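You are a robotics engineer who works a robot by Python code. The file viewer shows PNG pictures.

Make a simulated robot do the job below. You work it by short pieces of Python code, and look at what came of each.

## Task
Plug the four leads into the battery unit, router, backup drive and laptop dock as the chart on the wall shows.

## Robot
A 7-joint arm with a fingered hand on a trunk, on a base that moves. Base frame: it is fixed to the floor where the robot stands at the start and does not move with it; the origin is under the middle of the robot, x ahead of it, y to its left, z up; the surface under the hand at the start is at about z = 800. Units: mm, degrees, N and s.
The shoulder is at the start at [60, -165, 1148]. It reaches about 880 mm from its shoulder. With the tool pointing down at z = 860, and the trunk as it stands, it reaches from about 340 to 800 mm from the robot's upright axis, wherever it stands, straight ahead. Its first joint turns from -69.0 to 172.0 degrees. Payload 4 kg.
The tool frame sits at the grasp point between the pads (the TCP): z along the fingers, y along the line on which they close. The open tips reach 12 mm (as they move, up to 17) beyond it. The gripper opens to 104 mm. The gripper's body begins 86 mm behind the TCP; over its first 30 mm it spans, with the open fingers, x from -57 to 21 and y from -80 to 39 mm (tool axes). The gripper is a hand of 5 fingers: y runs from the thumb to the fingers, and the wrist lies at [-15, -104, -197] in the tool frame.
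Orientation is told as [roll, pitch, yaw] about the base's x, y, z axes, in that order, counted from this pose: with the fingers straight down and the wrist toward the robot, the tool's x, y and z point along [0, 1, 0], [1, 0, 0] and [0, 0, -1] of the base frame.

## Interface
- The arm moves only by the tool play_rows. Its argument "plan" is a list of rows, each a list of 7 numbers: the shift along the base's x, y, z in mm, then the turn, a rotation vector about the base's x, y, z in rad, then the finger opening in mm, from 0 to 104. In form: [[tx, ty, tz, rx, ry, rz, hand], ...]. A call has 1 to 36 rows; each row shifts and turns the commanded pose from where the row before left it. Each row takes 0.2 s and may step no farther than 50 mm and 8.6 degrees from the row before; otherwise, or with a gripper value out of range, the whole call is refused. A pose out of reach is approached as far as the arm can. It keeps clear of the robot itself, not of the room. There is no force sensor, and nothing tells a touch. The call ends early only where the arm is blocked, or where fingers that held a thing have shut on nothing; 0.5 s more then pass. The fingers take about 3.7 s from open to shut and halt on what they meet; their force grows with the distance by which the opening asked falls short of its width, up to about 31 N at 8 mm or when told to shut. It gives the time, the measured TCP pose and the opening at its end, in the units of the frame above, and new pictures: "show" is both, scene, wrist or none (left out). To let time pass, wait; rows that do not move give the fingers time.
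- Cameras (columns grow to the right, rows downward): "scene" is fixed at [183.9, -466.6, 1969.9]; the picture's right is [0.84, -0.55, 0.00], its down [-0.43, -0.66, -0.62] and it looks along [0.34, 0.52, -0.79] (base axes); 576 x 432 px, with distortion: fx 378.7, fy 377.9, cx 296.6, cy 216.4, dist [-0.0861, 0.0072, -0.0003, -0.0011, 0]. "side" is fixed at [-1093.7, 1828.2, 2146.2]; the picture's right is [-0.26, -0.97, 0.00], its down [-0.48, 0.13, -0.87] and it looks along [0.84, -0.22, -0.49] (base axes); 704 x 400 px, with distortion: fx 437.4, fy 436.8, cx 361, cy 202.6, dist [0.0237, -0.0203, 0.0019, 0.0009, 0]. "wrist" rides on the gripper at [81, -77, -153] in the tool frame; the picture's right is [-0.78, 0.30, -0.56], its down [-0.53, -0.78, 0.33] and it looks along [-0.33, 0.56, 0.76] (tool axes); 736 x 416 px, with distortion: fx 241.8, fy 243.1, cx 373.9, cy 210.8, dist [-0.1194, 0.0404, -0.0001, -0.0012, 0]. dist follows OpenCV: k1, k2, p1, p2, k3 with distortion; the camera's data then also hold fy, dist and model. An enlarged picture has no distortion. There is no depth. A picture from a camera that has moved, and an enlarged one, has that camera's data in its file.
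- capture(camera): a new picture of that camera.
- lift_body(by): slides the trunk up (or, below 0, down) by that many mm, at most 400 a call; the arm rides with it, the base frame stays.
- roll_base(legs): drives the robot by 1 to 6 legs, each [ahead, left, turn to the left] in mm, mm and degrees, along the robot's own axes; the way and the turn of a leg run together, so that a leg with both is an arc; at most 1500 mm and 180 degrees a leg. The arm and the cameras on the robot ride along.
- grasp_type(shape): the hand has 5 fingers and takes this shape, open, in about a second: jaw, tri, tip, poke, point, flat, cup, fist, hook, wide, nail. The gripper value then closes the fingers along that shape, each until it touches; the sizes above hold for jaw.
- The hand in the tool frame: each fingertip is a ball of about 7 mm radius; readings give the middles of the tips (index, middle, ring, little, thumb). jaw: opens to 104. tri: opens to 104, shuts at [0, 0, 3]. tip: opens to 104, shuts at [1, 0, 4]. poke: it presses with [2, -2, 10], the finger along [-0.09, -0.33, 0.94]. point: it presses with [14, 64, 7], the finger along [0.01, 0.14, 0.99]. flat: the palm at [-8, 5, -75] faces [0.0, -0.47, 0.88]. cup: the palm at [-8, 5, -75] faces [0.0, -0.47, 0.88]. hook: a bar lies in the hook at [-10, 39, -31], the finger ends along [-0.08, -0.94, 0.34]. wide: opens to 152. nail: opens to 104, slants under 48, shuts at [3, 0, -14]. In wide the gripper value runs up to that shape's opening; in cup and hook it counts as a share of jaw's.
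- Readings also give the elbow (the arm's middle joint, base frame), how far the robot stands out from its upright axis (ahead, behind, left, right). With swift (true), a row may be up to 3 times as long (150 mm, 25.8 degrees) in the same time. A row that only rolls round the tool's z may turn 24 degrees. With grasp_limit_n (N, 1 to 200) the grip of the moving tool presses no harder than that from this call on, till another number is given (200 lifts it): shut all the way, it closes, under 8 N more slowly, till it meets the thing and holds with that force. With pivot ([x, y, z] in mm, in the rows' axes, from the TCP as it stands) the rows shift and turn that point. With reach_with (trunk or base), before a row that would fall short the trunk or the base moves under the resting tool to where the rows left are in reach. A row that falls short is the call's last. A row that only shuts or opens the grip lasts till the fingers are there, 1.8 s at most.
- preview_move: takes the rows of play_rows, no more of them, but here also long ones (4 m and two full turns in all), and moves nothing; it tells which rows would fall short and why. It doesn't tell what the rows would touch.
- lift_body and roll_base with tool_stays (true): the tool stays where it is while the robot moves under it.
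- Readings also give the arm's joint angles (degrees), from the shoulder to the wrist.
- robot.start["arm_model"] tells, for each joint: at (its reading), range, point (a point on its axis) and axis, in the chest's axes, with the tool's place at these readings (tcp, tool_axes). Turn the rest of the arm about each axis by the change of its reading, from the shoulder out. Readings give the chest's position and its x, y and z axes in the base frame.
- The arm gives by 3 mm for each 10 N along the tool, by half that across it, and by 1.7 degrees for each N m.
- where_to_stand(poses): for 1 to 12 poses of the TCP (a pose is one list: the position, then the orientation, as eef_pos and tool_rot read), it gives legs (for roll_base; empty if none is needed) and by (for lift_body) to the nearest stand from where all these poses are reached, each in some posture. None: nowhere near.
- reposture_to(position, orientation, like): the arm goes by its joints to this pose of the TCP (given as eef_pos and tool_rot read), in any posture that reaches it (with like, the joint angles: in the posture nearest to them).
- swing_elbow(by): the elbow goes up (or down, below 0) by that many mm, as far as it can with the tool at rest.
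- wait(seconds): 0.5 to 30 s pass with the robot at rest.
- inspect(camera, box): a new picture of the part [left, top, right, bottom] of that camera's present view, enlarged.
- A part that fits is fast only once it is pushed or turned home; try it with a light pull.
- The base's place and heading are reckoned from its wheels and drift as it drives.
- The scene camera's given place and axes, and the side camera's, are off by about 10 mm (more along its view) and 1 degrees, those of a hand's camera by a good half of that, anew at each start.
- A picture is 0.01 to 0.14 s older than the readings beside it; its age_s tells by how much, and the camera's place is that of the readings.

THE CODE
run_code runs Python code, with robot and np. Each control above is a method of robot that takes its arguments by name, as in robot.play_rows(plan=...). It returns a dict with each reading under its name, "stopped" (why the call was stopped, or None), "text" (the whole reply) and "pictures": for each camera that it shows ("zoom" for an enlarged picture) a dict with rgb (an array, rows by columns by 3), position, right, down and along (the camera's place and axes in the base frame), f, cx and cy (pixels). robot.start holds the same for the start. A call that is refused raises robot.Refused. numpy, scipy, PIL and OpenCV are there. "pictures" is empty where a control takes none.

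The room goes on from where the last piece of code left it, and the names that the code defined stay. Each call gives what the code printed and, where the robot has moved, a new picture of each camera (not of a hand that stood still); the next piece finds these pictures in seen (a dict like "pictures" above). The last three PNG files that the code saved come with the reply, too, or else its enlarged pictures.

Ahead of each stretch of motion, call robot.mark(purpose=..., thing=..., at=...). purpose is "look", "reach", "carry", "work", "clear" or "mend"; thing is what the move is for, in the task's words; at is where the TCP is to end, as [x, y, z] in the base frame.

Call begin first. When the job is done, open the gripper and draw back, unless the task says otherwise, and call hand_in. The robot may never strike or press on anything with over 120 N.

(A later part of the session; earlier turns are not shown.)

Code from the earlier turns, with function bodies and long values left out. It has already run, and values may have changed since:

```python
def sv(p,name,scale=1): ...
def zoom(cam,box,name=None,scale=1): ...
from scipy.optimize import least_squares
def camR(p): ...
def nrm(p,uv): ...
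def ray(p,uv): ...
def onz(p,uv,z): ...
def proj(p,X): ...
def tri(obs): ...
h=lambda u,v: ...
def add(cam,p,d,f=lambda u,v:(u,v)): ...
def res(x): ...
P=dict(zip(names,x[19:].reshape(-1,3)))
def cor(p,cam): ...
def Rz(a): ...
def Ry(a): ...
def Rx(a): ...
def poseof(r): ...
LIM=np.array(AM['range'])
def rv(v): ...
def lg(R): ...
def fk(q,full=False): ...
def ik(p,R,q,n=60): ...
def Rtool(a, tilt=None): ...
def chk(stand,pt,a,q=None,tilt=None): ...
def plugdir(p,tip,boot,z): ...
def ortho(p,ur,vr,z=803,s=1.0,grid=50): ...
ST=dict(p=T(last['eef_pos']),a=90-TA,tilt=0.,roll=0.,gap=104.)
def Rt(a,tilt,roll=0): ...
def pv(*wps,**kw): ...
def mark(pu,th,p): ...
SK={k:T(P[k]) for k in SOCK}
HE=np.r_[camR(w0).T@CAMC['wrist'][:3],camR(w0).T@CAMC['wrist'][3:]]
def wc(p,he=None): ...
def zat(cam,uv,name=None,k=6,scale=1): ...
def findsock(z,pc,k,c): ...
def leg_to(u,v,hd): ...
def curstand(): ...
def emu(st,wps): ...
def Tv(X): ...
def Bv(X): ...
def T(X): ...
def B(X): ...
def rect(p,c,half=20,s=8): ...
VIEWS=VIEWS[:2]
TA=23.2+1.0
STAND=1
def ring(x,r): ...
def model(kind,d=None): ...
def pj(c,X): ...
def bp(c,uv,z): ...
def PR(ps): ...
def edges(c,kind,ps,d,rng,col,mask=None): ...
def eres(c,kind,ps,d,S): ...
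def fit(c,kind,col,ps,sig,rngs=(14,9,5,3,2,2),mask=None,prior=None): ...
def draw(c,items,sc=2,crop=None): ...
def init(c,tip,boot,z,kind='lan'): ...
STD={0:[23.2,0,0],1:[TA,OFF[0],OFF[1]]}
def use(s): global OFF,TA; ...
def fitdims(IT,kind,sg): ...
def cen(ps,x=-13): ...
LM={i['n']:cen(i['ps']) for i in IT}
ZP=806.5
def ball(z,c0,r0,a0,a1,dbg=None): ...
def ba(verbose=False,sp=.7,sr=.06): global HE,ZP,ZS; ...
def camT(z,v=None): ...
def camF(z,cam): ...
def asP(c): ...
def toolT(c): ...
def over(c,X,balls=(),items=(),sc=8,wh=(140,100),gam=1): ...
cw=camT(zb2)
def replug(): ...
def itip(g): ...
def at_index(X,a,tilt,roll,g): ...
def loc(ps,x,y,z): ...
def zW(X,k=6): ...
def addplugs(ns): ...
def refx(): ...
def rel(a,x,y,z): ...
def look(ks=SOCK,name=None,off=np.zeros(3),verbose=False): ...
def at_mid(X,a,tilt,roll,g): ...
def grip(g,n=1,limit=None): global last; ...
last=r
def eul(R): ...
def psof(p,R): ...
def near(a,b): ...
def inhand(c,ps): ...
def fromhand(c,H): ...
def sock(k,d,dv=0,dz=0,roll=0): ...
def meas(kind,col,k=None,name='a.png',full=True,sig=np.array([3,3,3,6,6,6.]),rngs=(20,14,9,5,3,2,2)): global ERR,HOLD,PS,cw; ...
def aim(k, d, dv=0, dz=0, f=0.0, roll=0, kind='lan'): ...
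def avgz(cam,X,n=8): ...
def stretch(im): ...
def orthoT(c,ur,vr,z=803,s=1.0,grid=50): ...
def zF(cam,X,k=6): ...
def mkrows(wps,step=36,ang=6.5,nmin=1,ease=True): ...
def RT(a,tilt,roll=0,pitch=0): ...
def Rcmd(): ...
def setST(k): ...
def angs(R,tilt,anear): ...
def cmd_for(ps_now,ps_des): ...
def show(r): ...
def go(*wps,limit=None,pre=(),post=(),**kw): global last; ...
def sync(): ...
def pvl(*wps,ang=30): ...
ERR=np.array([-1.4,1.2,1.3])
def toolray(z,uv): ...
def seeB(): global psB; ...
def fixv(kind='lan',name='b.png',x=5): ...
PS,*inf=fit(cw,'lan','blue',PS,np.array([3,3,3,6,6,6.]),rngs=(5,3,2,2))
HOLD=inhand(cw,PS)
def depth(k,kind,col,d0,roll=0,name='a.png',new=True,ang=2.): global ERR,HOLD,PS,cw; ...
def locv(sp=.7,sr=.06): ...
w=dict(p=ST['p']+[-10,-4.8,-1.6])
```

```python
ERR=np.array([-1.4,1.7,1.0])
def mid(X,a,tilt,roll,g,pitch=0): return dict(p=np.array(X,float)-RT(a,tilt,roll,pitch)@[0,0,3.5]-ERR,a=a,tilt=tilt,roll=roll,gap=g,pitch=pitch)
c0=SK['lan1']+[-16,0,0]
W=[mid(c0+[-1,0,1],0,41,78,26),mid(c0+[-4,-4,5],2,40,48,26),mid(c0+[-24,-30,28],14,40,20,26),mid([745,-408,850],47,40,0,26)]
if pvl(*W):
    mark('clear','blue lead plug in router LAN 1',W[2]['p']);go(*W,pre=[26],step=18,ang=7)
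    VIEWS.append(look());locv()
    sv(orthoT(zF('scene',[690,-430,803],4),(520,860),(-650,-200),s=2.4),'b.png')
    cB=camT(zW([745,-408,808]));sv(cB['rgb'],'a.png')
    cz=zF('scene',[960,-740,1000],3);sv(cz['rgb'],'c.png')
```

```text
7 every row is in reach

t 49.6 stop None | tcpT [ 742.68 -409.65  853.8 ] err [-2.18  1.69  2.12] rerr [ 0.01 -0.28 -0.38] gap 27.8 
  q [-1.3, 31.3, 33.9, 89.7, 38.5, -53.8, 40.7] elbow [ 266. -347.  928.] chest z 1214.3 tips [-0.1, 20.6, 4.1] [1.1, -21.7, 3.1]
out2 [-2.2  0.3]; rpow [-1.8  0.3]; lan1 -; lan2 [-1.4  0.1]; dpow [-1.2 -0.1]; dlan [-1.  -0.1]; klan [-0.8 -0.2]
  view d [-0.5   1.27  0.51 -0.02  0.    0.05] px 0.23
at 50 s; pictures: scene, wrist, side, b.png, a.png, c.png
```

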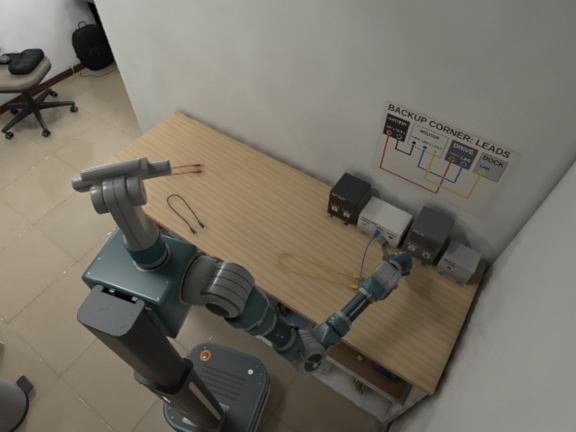

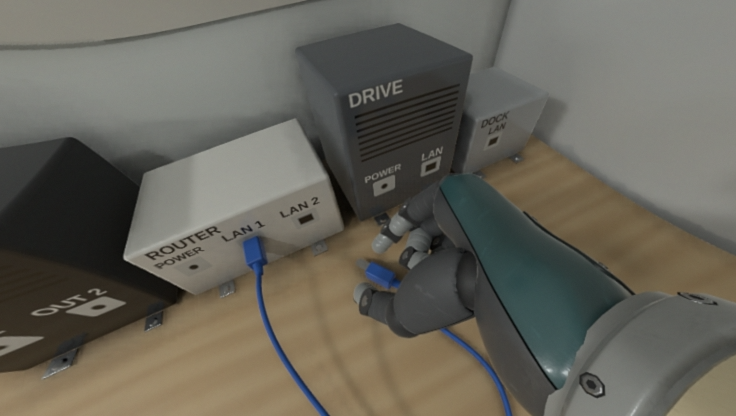

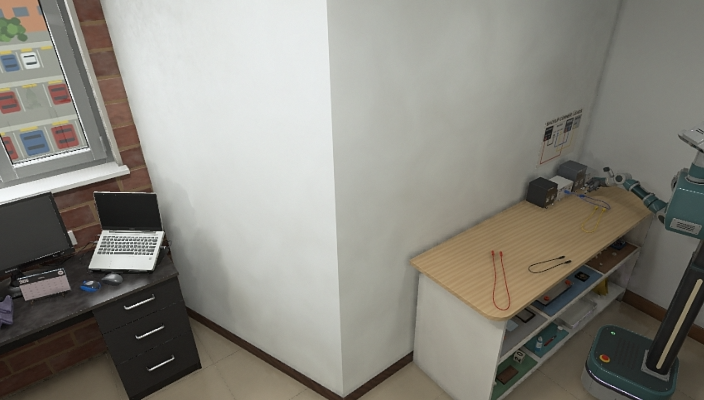

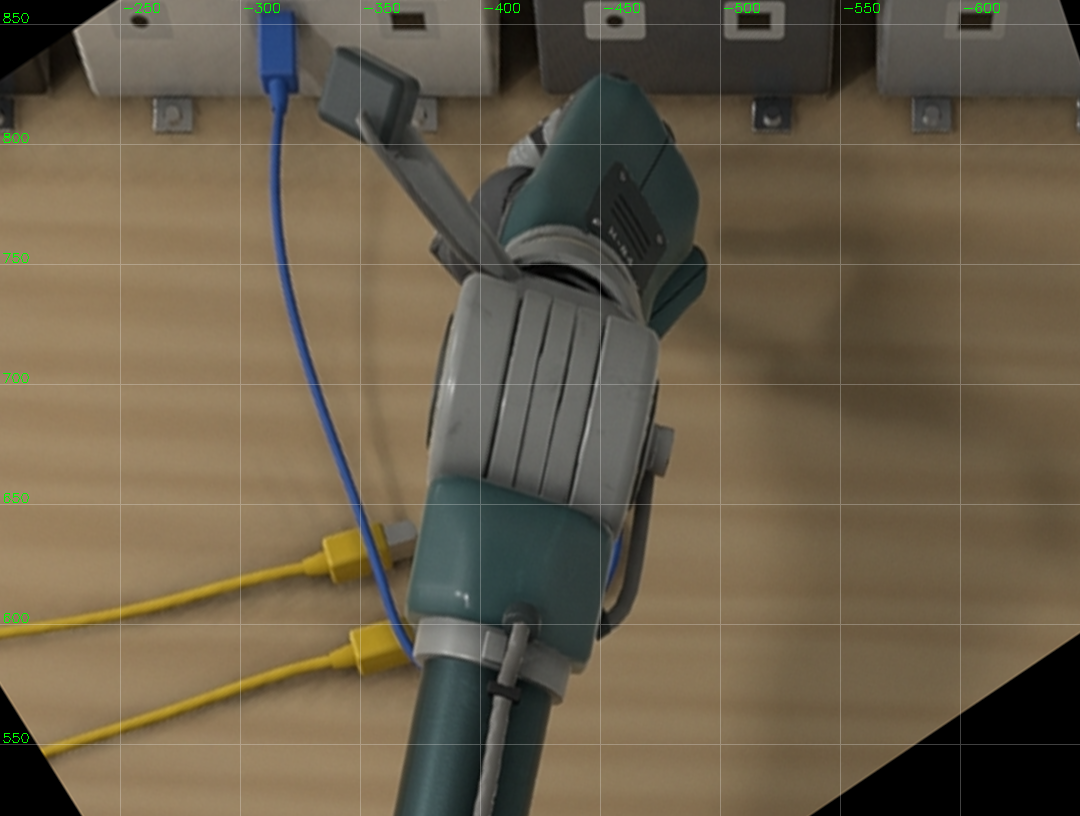

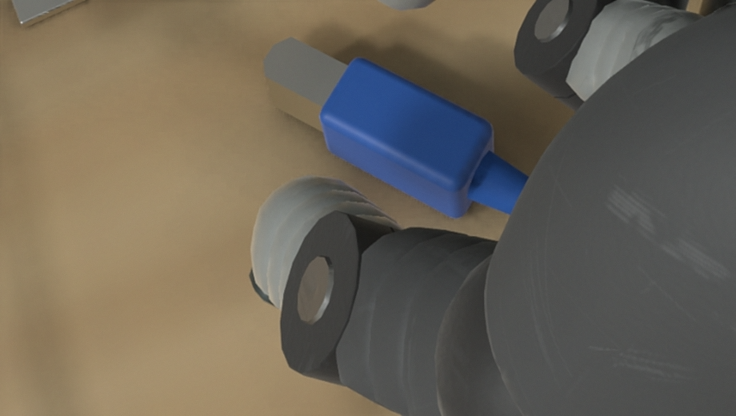

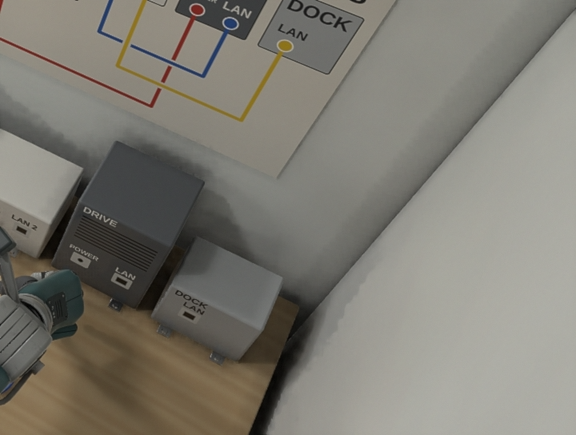

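```python
def bpu(c,uv,u):
    d=c['R']@np.r_[(np.array(uv)-c['c'])/c['f'],1];return c['o']+d*(u-c['o'][0])/d[0]
print('chart u',[(P[k]@Rz(23.2))[0] for k in('c1','c2','c3')],'corner',bpu(cz,(310,315),968),bpu(cz,(500,98),968),'table corner',bp(cz,(299,306),801))
psB,*inf=fit(cB,'lan','blue',init(cB,(272,76),(522,194),ZP),np.array([20,20,.2,20,1,5]));print(psB,inf)
p,R=toolT(cB);ERR=p-ST['p'];RERR=np.degrees(lg(R@Rcmd().T));print(ERR,RERR)
def pinch(ps,kind,col,thing,x=-16,dz=1.2,tilt=40,g=26,up=10,roll=0,limit=None):
    global HOLD
    G=loc(ps,x,0,dz);a=near(ps[3],ST['a'])
    W=[mid(G+[0,0,up],a,tilt,roll,g),mid(G,a,tilt,roll,g)]
    if not pvl(*W): return
    mark('reach',thing,W[-1]['p']);go(*W,step=12,post=[g,0,0],limit=limit)
    Rw=RT(a,tilt,roll);HOLD=((ps[:3]-W[-1]['p']-ERR)@Rw,Rw.T@PR(ps))
    meas(kind,col,full=False);print('  pinch in plug',(np.array([0,0,3.5])-HOLD[0])@HOLD[1])
if inf[1]<.4: pinch(psB,'lan','blue','blue lead second plug')
```

```text
chart u [np.float64(961.6265383974488), np.float64(961.2617876179919), np.float64(964.8380406547175)] corner [ 968.   -743.31  770.55] [ 968.   -744.67 1204.72] table corner [ 948.22 -721.44  801.  ]
[ 762.96 -409.56  808.39   33.39   -0.85    0.42] [269, 0.02, array([0.07, 0.02, 0.15, 0.16, 0.47, 0.13])]
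[-2.62  1.63  3.39] [ 0.   -0.17 -0.24]
2 every row is in reach

t 52.8 stop None | tcpT [ 749.14 -418.53  811.8 ] err [-1.2   2.7   2.91] rerr [-0.03 -0.14 -0.16] gap 6.3 
  q [1.7, 23.5, 33.7, 87.4, 19.4, -49.1, 53.4] elbow [ 276. -309.  908.] chest z 1214.2 tips [2.1, 10.4, 3.8] [1.0, -12.4, 3.0]
rpow [-1.2  0.5]; lan1 -; lan2 [-0.9  0.4]; dpow [-0.7  0.3]; dlan [-0.5  0.4]; klan [-0.2  0.3]
  view d [-0.39  0.99 -0.02 -0.04  0.01  0.  ] px 0.23
plug [ 762.26 -408.4   809.09   35.03    0.5     1.76] [300, 0.24, array([0.06, 0.02, 0.12, 0.12, 0.29, 0.12])] 
  moved in hand [-1.79  0.56  0.36  1.64  1.2   1.53] ERR [-1.54  2.22  3.67]
  pinch in plug [-14.84  -1.     0.96]
at 53 s; pictures: scene, wrist, side, a.png
```

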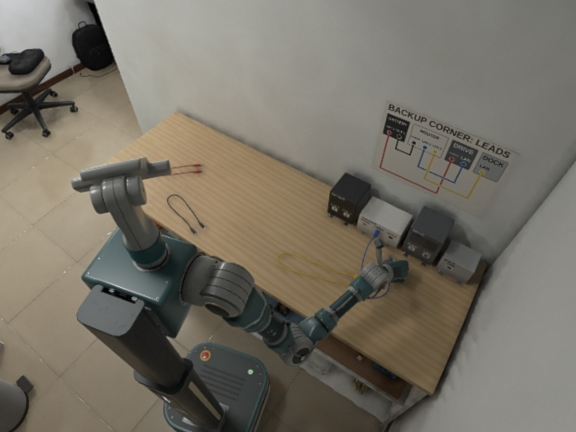

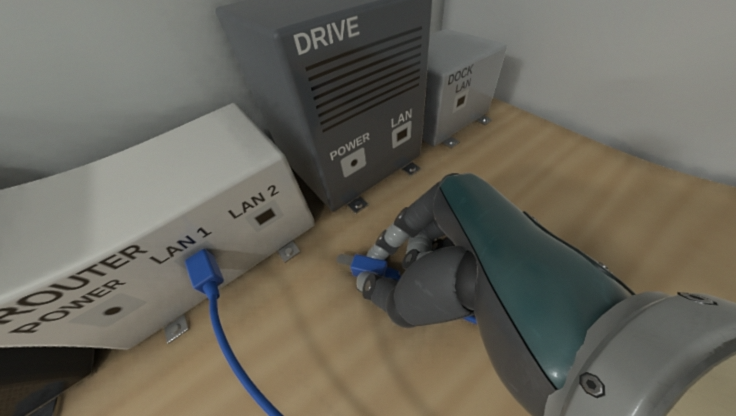

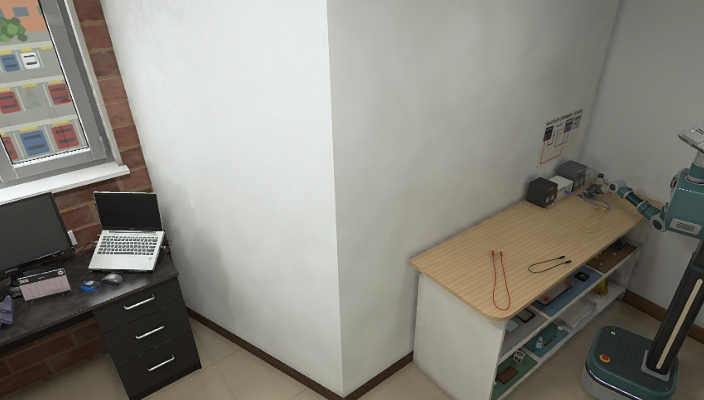

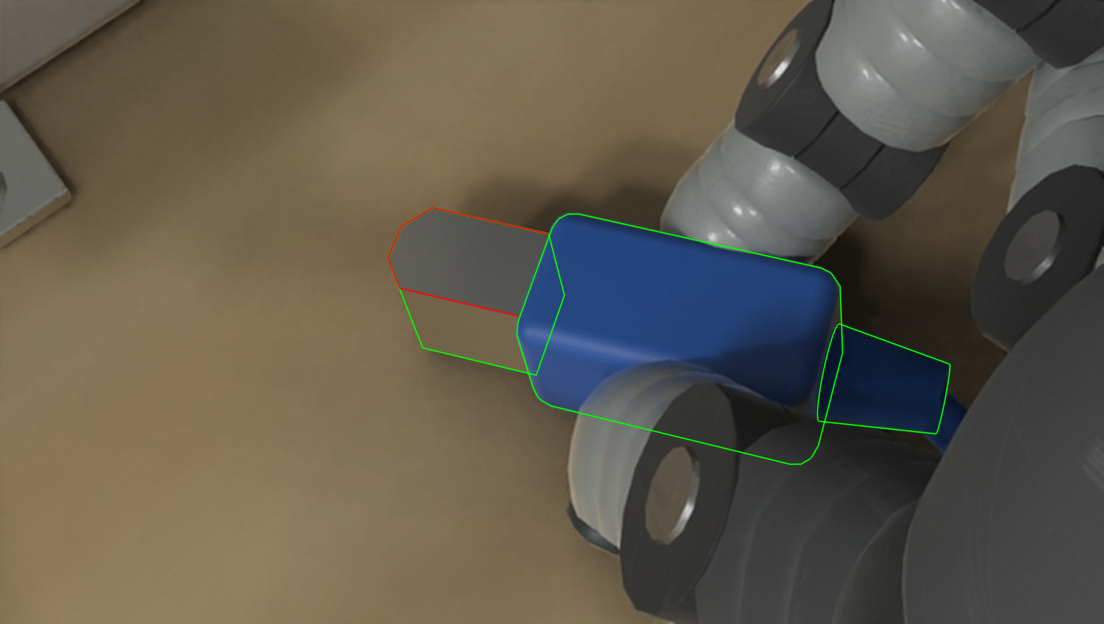

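```python
def emu(st,wps,ang=60):
    c=curstand();out=[]
    for w in wps:
        w=dict(w);p=np.array(w['p'],float)-[st[0],st[1],st[3]]
        w['p']=Rz(c[2]-st[2])@p+[c[0],c[1],c[3]];w['a']=w['a']+c[2]-st[2];out.append(w)
    print(np.round(st),end=' ');return pvl(*out,ang=ang)
def chk2(stand,w,q):
    u,v,hd,z=stand;Rc=Rz(hd);c=np.array([u,v,z])
    q1,e=ik(Rc.T@(np.array(w['p'])-c),Rc.T@RT(w['a'],w['tilt'],w.get('roll',0),w.get('pitch',0)),q)
    print('  ',q1.round(),round(e,1),round(np.minimum(q1-LIM[:,0],LIM[:,1]-q1).min()),(c+Rc@fk(q1,True)[2][3]).round());return q1
cs_=curstand();print(cs_)
wH=cmd_for(PS,sock('dlan',-8,0,0,89));wP=cmd_for(PS,sock('dlan',30,0,0,89))
for dv in (-110,-140,-170):
    st=(cs_[0]+8,cs_[1]+dv,cs_[2],cs_[3]);emu(st,[wP,wH]);chk2(st,wH,[35,20,56,57,30,-93,90])
```

```text
(np.float64(106.13820243371124), np.float64(-25.16789693171044), np.float64(15.321196930264176), 1214.2)
[ 114. -135.   15. 1214.] 3 every row is in reach

   [ 42.  40.  49.  24.  39. -84.  79.] 0.0 22 [ 444. -453. 1039.]
[ 114. -165.   15. 1214.] 3 every row is in reach

   [ 35.  35.  44.  38.  46. -86.  87.] 0.0 29 [ 428. -461. 1001.]
[ 114. -195.   15. 1214.] 3 every row is in reach

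   [ 31.  31.  41.  47.  50. -86.  93.] 0.0 29 [ 414. -476.  978.]
at 53 s; pictures: scene, wrist, side
```

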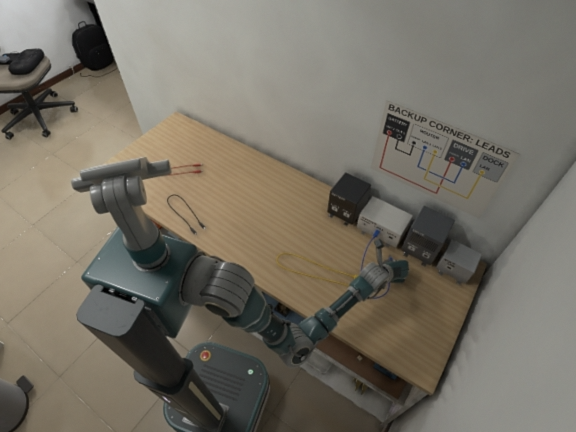

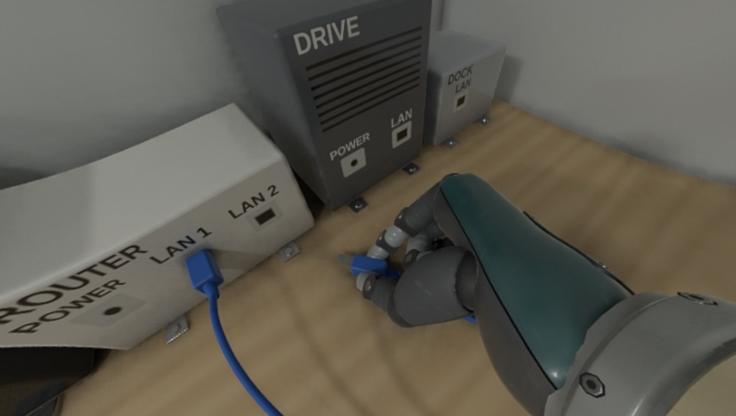

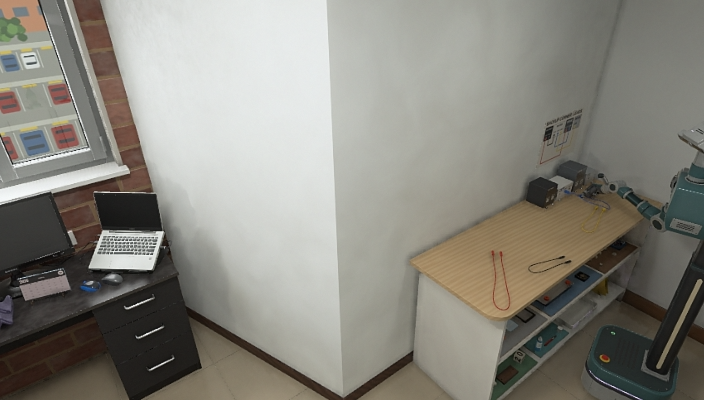

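```python
def newstand():
    global STAND
    STD[STAND+1]=list(STD[STAND]);STAND+=1;use(STAND)
def drive(u,v,hd,stay=False):
    global last
    c0=curstand();r=robot.roll_base(legs=[leg_to(u,v,hd)],**({'tool_stays':True} if stay else {}));last=r;c1=curstand()
    if not stay:
        d=c1[2]-c0[2];ST['p']=Rz(d)@(ST['p']-[c0[0],c0[1],0])+[c1[0],c1[1],0];ST['a']+=d
    show(r);print('stand',np.array(c1));newstand()
    if r['stopped'] or 'short' in r['text']: print(r['text']);raise RuntimeError('drive ended early')
w=cmd_for(PS,np.r_[772,-388,853,14,0,35])
mark('carry','blue lead second plug to drive LAN',wP['p'])
go(dict(p=ST['p']+[2,2,14]),w,step=16)
drive(cs_[0]+6,cs_[1]-130,cs_[2])
meas('lan','blue','dlan')
```

```text
t 55.2 stop None | tcpT [ 756.35 -395.58  853.1 ] err [-1.3   1.47  1.27] rerr [-0.13  0.07 -0.04] gap 6.2 
  q [17.6, 22.4, 38.8, 86.1, 15.7, -83.7, 76.4] elbow [ 349. -281.  924.] chest z 1214.0 tips [2.1, 10.4, 3.8] [4.8, -12.6, 2.9]
t 57.2 stop None | tcpT [ 762.45 -522.85  852.1 ] err [-0.87 -0.36  0.27] rerr [-0.13  0.07 -0.24] gap 7.3 
  q [17.6, 22.4, 38.9, 86.1, 15.8, -83.7, 76.4] elbow [ 356. -410.  923.] chest z 1213.6 tips [2.1, 10.4, 3.8] [4.8, -12.6, 2.9]
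stand [ 110.52 -152.87   15.52 1213.6 ]
lan2 [-1.   1.5]; dpow [-0.   2.1]; dlan [0.9 2.4]; klan [2.6 2.9]
cost 80.4 px 0.18 max 1.08 HE [ 0.26 -5.98  5.    0.41 -0.19  0.13] [0.3  0.23 0.41 0.03 0.03 0.05] zs,zp [846.01 808.38] [0.27 0.38] stand [24.02 -5.54  1.37] last d [-0.    0.    0.94  0.04 -0.01 -0.  ]
plug [ 780.24 -518.32  840.58    9.82  -11.92   20.12] [96, 0.53, array([0.09, 0.08, 0.31, 0.17, 0.7 , 0.29])] 
  moved in hand [  2.74  -0.65 -10.35  -4.14 -11.66 -14.87] ERR [-0.13 -0.12  1.68]
  tip-socket [-26.31  -2.42  -8.1 ] shoulder [-38.75  -4.58  -5.43]
at 57 s; pictures: scene, wrist, side, a.png
```

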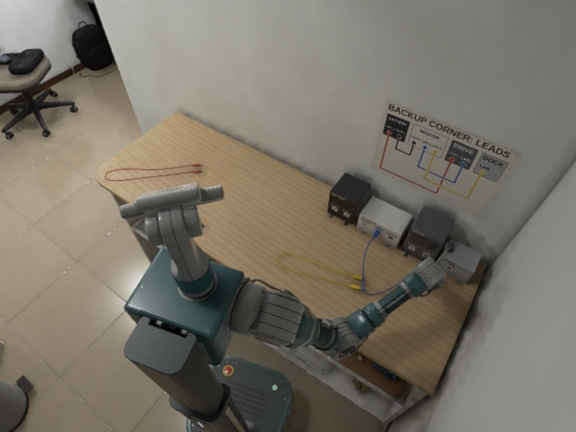

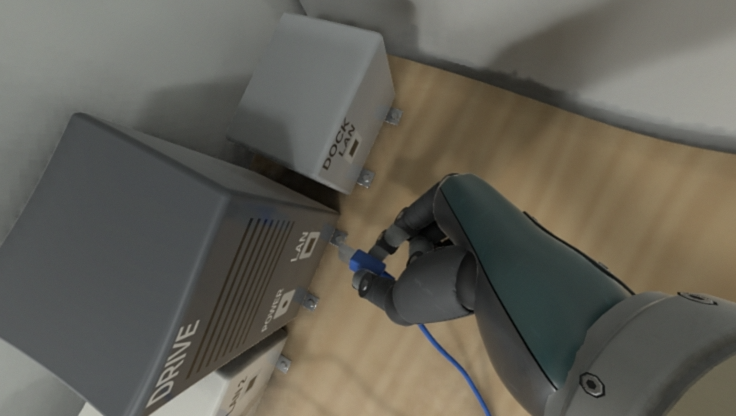

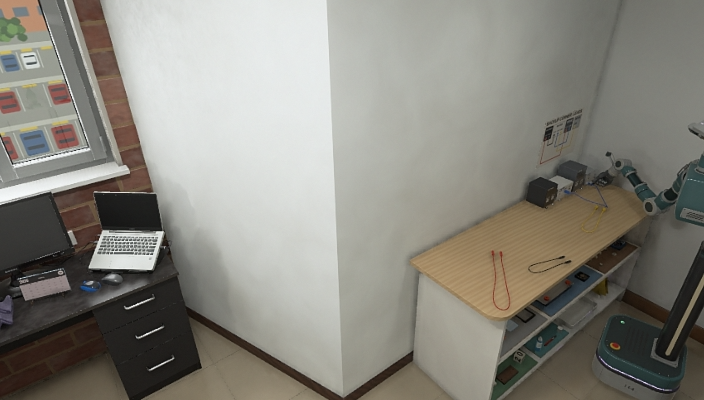

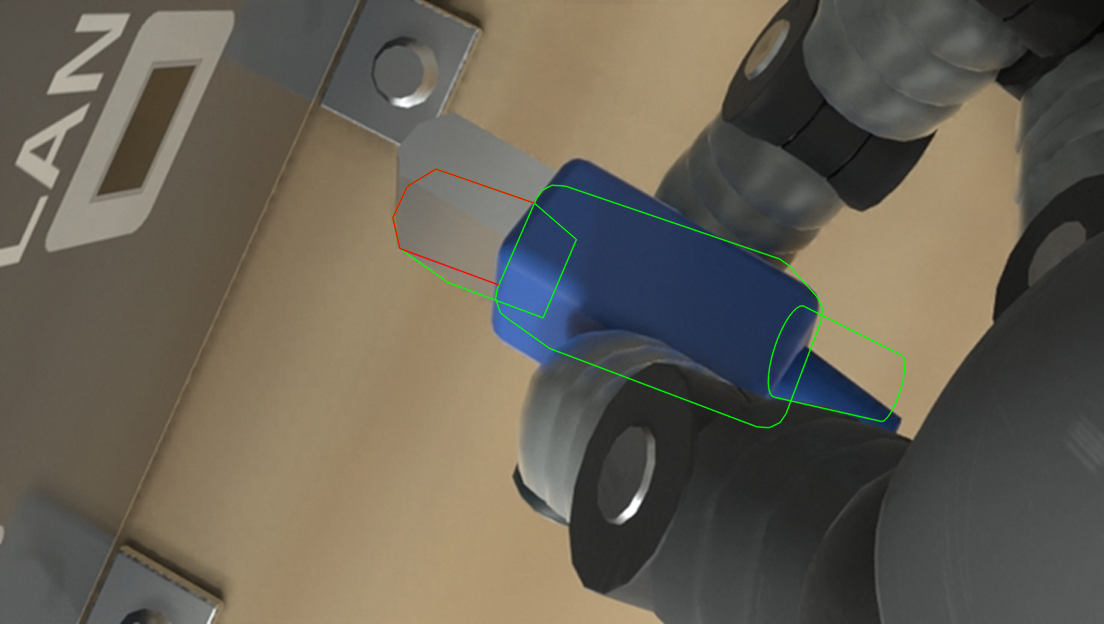

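```python
def score(c,kind,col,ps):
    S=edges(c,kind,ps,None,2,col);return int((abs(eres(c,kind,ps,None,S))<.8).sum()) if len(S) else 0
def multifit(c,kind,col,g,n=30,sp=1.5,sa=12,sig=np.array([2,2,2,8,8,8.]),px=-14):
    rs=np.random.RandomState(0);out=[]
    for i in range(n):
        q=g.copy();q[3:]+=rs.randn(3)*sa*(i>0);q[:3]+=cen(g,px)-cen(q,px)+rs.randn(3)*sp*(i>0)
        try: ps=fit(c,kind,col,q,sig,rngs=(30,20,12,6,3))[0];out.append((score(c,kind,col,ps),ps))
        except Exception as e: pass
    out.sort(key=lambda o:-o[0]);print('scores',[o[0] for o in out[:6]])
    return fit(c,kind,col,out[0][1],sig*2,rngs=(5,3,2,2))
p,R=toolT(cw);g=np.r_[0,0,0,14,0,35.];g[:3]=p+R@[0,0,3.5]-PR(g)@[-14.8,-1,1]
PS,*inf=multifit(cw,'lan','blue',g);print(PS,inf);HOLD=inhand(cw,PS)
print('pinch in plug',(np.array([0,0,3.5])-HOLD[0])@HOLD[1],'tips in plug',[(np.array(last['fingertips'][i])-HOLD[0])@HOLD[1] for i in(0,4)],'plug axes in tool',HOLD[1].T)
sv(draw(cw,[('lan',PS)],1.5),'a.png');refx();fixv()
print(cmd_for(PS,sock('dlan',0,0,0,89)))
```

```text
scores [261, 260, 259, 259, 155, 135]
[ 779.71 -522.16  851.74   -2.44   -3.1    43.09] [286, 0.23, array([0.04, 0.04, 0.15, 0.06, 0.23, 0.13])]
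pinch in plug [-16.2   -1.78  -0.27] tips in plug [array([-11.87, -11.13,   2.26]), array([-15.58,  11.68,   0.56])] plug axes in tool [[ 0.81  0.24  0.53]
 [ 0.29 -0.96 -0.02]
 [ 0.5   0.17 -0.85]]
side [14.83 -0.2  23.34  0.16  0.76  0.03] 0.3825300413315705
scene [-3.98  3.74 -3.28 -0.06 -0.21 -0.14] 0.1052857259493746
{'p': array([ 801.07, -516.35,  842.66]), 'a': np.float64(9.645229208764448), 'pitch': np.float64(12.174350337348578), 'roll': np.float64(77.49764808825923), 'tilt': np.float64(40.0)}
at 57 s; pictures: a.png, b.png
```

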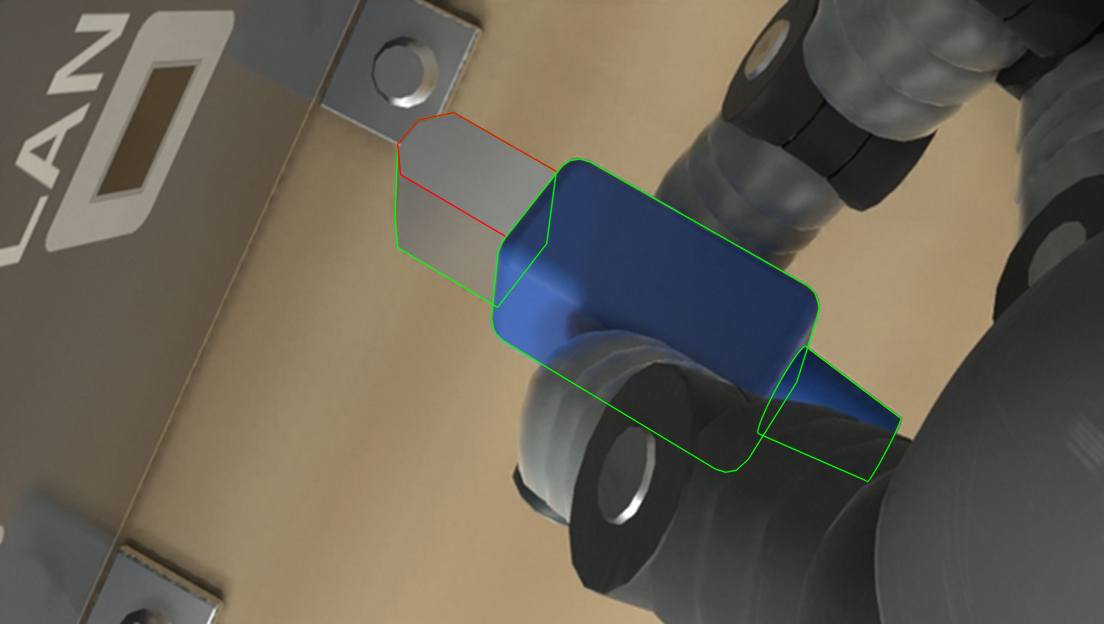

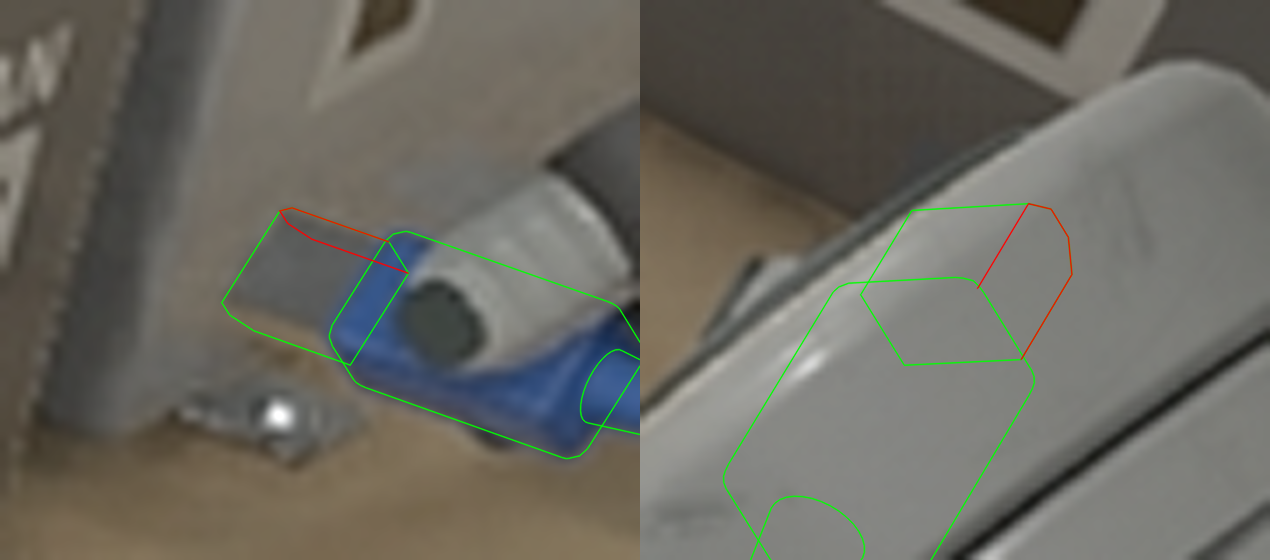

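```python
def meas(kind,col,k=None,name='a.png',full=False,sig=np.array([3,3,3,6,6,6.]),rngs=(24,14,9,5,3,2,2),minsc=200):
    global HOLD,ERR,PS,cw
    VIEWS.append(look())
    if full: ba();replug();refx()
    else: locv()
    p0=robot.capture(camera='wrist')['pictures']['wrist'];g=fromhand(camT(p0),HOLD)
    cw=camT(zW(cen(g,-6)));PS,*inf=fit(cw,kind,col,g,sig,rngs=rngs);sc_=score(cw,kind,col,PS)
    if sc_<minsc: PS,*inf=multifit(cw,kind,col,g);sc_=score(cw,kind,col,PS)
    p,R=toolT(cw);ERR=p-ST['p']
    print('plug',PS,'score',sc_,inf[1:],'\n  moved in hand',PS-g,'ERR',ERR);HOLD=inhand(cw,PS)
    if k:
        Ln=model(kind)[1][:,0].max();print('  tip-socket',cen(PS,Ln)-SK[k],'shoulder',PS[:3]-SK[k])
    if name: sv(draw(cw,[(kind,PS)],1.5),name)
    return PS
w=cmd_for(PS,np.r_[SK['dlan']+[-34,-2,9],-4,-5,70]);print(w)
mark('carry','blue lead second plug to drive LAN',wP['p']);go(w,step=10,limit=15)
meas('lan','blue','dlan');print(HOLD[1].T)
```

```text
{'p': array([ 766.91, -517.48,  854.22]), 'a': np.float64(8.940467446522945), 'pitch': np.float64(3.527601383890611), 'roll': np.float64(59.696092874872654), 'tilt': np.float64(40.0)}
t 58.8 stop None | tcpT [ 765.67 -517.67  855.8 ] err [-1.24 -0.19  1.58] rerr [ 0.14  0.23 -0.15] gap 7.6 
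  q [24.4, 23.5, 49.9, 73.1, 29.8, -91.4, 77.7] elbow [ 387. -407.  942.] chest z 1213.6 tips [2.1, 10.4, 3.8] [1.7, -12.8, 3.7]
out2 -; rpow [ 9.  -3.4]; lan1 -; lan2 [ 6.  -3.3]; dpow [ 4.  -3.1]; dlan [ 2.8 -3.2]; klan [ 1.  -3.1]
  view d [ 1.34 -0.19  0.2  -0.06 -0.03 -0.05] px 0.26
plug [ 784.41 -513.82  857.27    0.72    5.52   64.1 ] score 278 [0.24, array([0.03, 0.09, 0.1 , 0.19, 0.24, 0.11])] 
  moved in hand [-1.08  2.18  1.93  4.64 10.5  -6.25] ERR [ 0.37 -0.39  1.98]
  tip-socket [-21.74   0.08  12.49] shoulder [-34.58  -0.08  11.25]
[[ 0.85  0.04  0.53]
 [ 0.06 -1.   -0.03]
 [ 0.53  0.06 -0.85]]
at 59 s; pictures: scene, wrist, side, a.png
```

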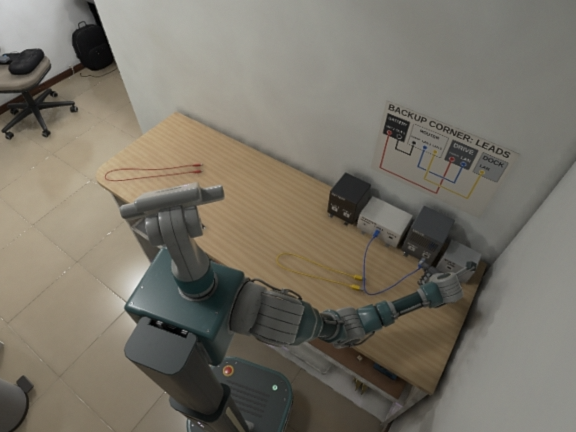

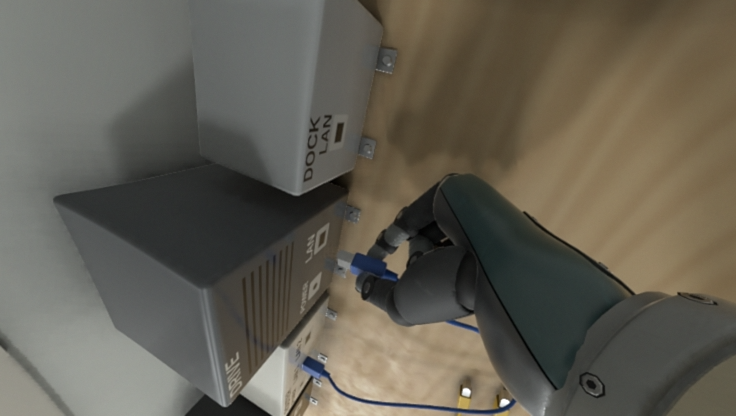

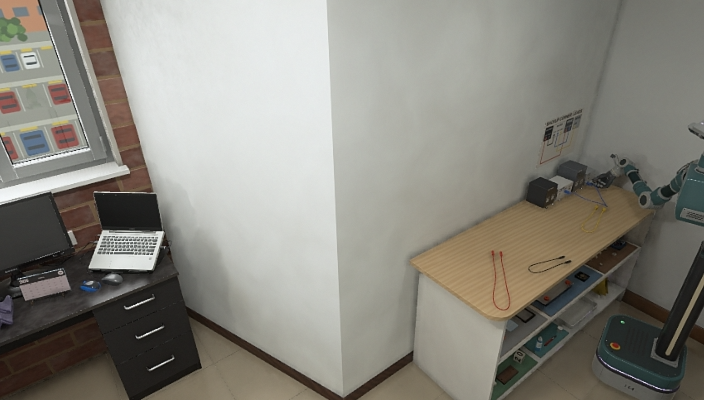

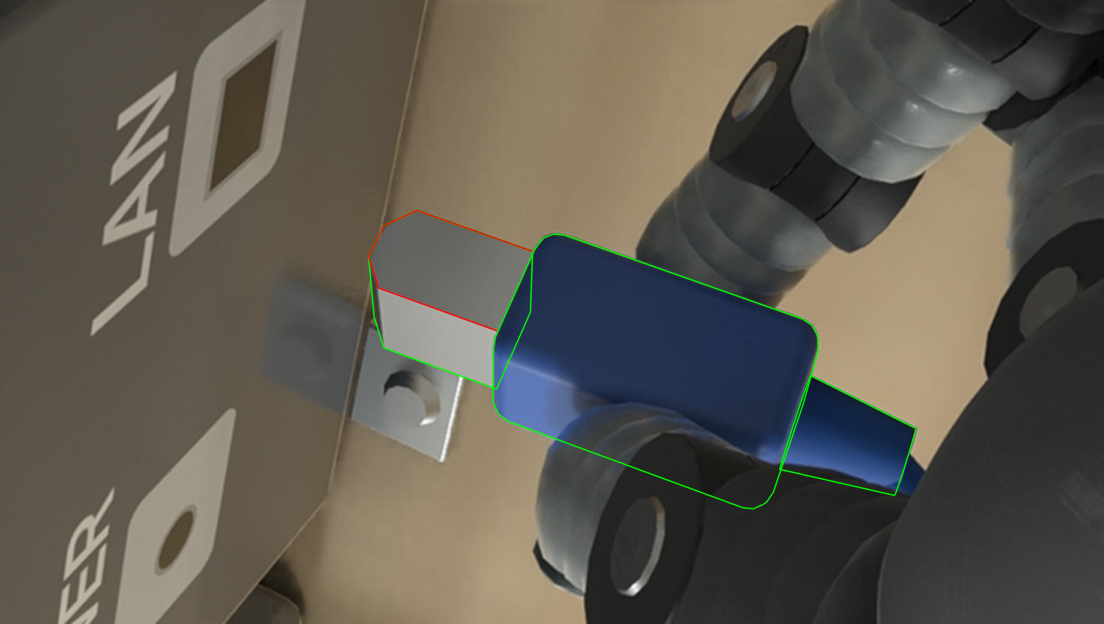

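```python
W=[aim('dlan',-10,0,1,f=1,roll=88),aim('dlan',-3,0,0,f=1,roll=89)]
if pvl(*W,aim('dlan',20,4,0,f=1,roll=89)):
    mark('carry','blue lead second plug to drive LAN',W[-1]['p']);go(*W,step=7)
    meas('lan','blue','dlan',full=True);fixv()
    sv(zF('scene',[680,-660,930],3)['rgb'],'c.png',1.5)
```

```text
3 every row is in reach

t 61.3 stop None | tcpT [ 785.26 -516.22  844.8 ] err [-0.25  0.86  1.85] rerr [-0.53  0.33  0.07] gap 7.6 
  q [35.2, 32.6, 54.3, 42.6, 37.1, -95.0, 76.8] elbow [ 428. -446.  993.] chest z 1214.5 tips [2.1, 10.4, 3.8] [1.7, -12.8, 3.7]
out1 -; out2 -; rpow -; lan1 -; lan2 [-3.3  0.9]; dpow [-2.8  0.8]; dlan -; klan [-0.5  0.9]
cost 87.1 px 0.19 max 1.08 HE [ 0.24 -5.88  4.92  0.43 -0.19  0.13] [0.29 0.22 0.4  0.03 0.02 0.05] zs,zp [846.   808.31] [0.26 0.37] stand [24.04 -5.12  1.18] last d [-0.96 -0.34  0.46 -0.03  0.01  0.  ]
side [14.22  0.68 23.59  0.16  0.75  0.03] 0.38507215042136317
scene [-4.5   3.54 -3.04 -0.06 -0.22 -0.14] 0.1015292472442469
plug [ 803.06 -513.    846.8     2.12   -0.98   88.21] score 249 [0.24, array([0.02, 0.12, 0.06, 0.27, 0.14, 0.12])] 
  moved in hand [-0.09  0.14  0.02  2.05 -0.9  -0.08] ERR [0.19 0.65 2.81]
  tip-socket [-3.04  1.3   0.59] shoulder [-15.94   0.82   0.81]
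at 61 s; pictures: scene, wrist, side, a.png, b.png, c.png
```

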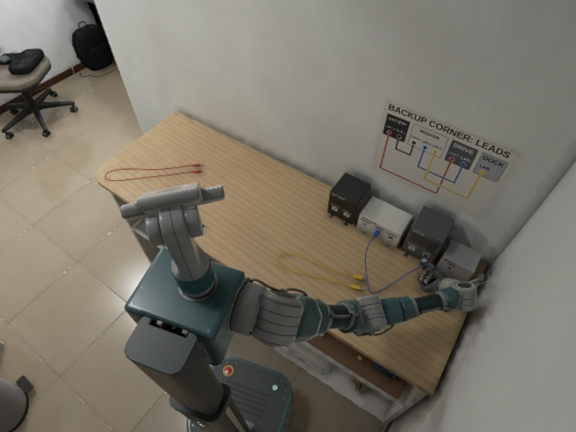

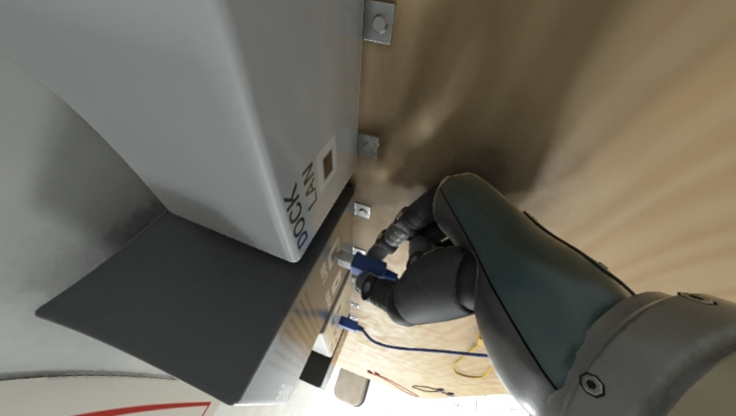

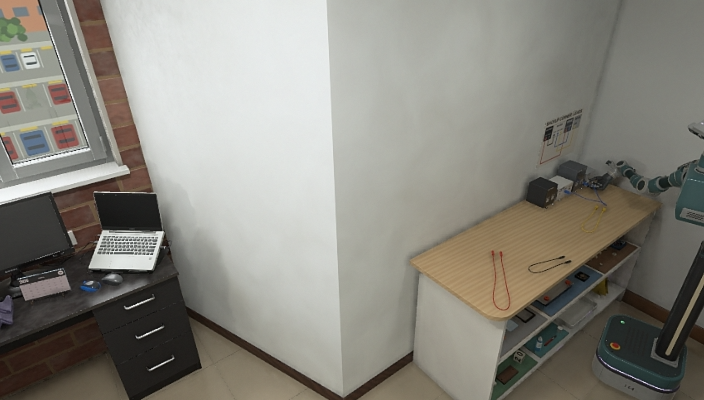

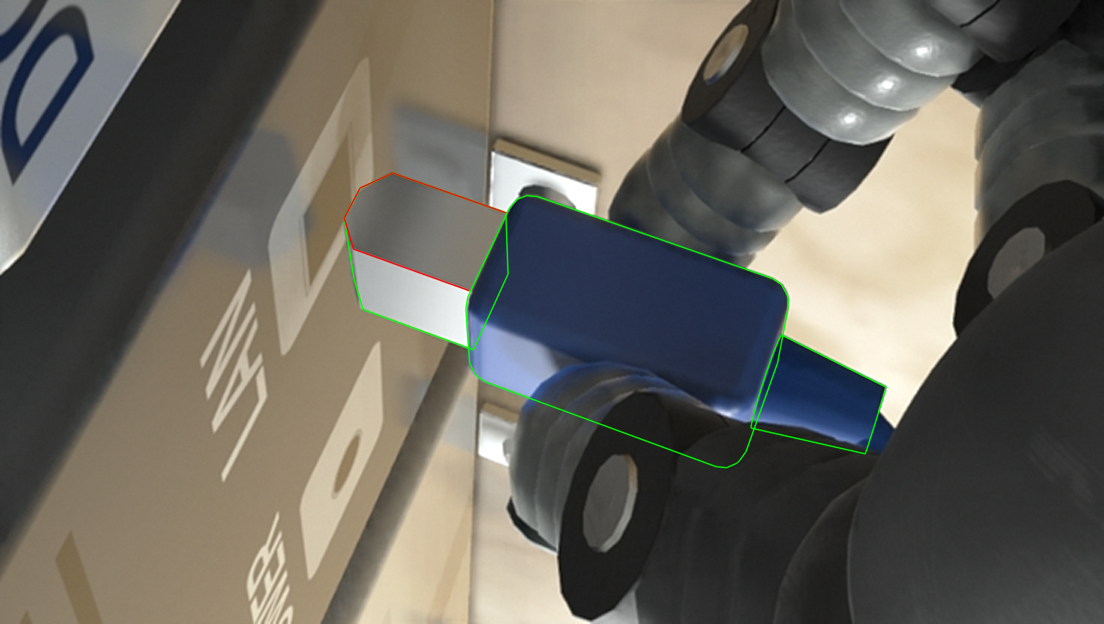

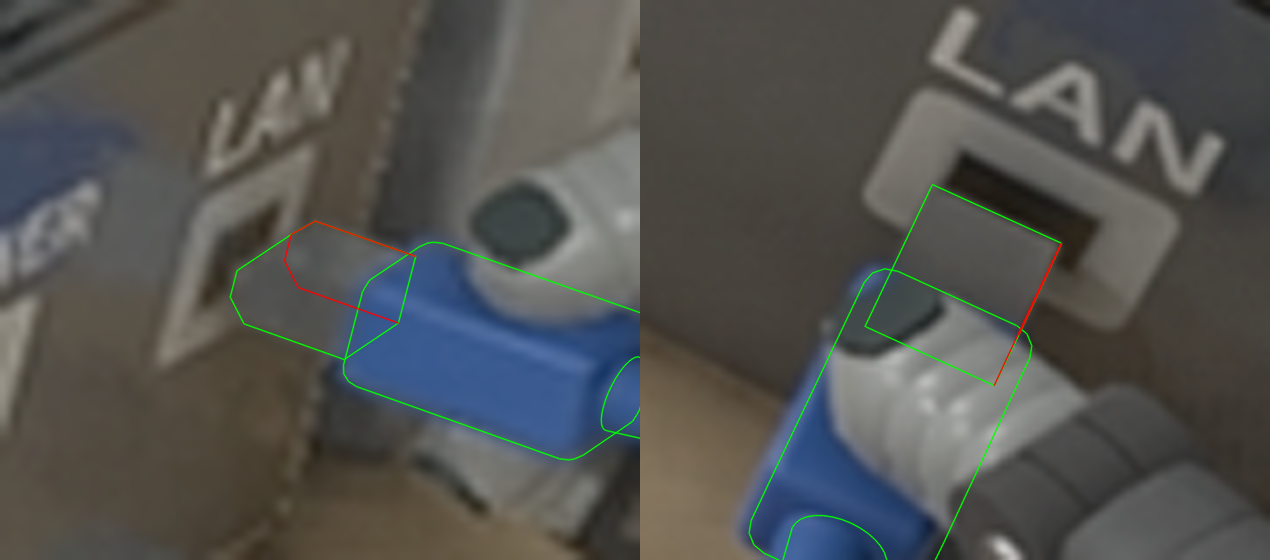

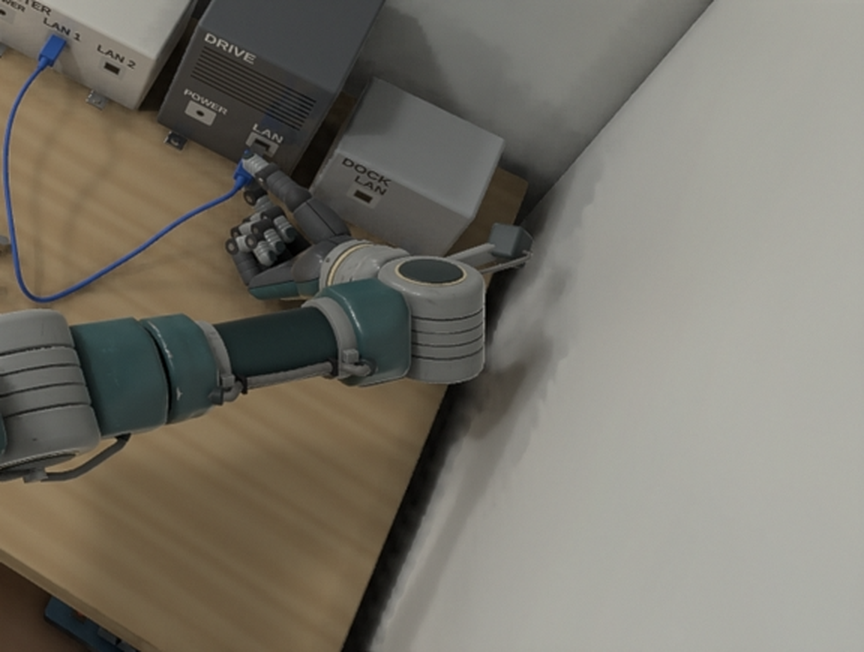

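```python
W=[aim('dlan',-1.8,-.3,f=.7,roll=89.5),aim('dlan',-.5,-.3,f=.7,roll=89.5),aim('dlan',4.5,0,f=.7,roll=89.5)]
mark('work','blue lead second plug into drive LAN',W[-1]['p']);go(*W,step=2)
meas('lan','blue','dlan');fixv()
```

```text
t 62.8 stop None | tcpT [ 790.05 -517.3   843.4 ] err [-3.16  0.75  1.45] rerr [-0.3   0.32 -0.29] gap 7.4 
  q [35.5, 32.5, 55.3, 41.5, 37.6, -93.4, 77.1] elbow [ 429. -445.  994.] chest z 1214.5 tips [2.1, 10.4, 3.8] [0.4, -12.6, 3.3]
out1 -; out2 -; rpow -; lan1 -; lan2 -; dpow [ 4. -2.]; dlan -; klan [ 1.6 -2. ]
  view d [ 0.77 -0.2   0.63  0.01 -0.01  0.  ] px 0.04
plug [ 808.38 -513.58  845.56    2.41   -0.15   88.79] score 255 [0.25, array([0.03, 0.12, 0.06, 0.27, 0.13, 0.12])] 
  moved in hand [-0.35  1.02 -0.12  2.08  0.17 -0.72] ERR [-1.7   0.13  2.42]
  tip-socket [ 2.28  0.79 -0.47] shoulder [-10.62   0.25  -0.43]
at 63 s; pictures: scene, wrist, side, a.png, b.png
```

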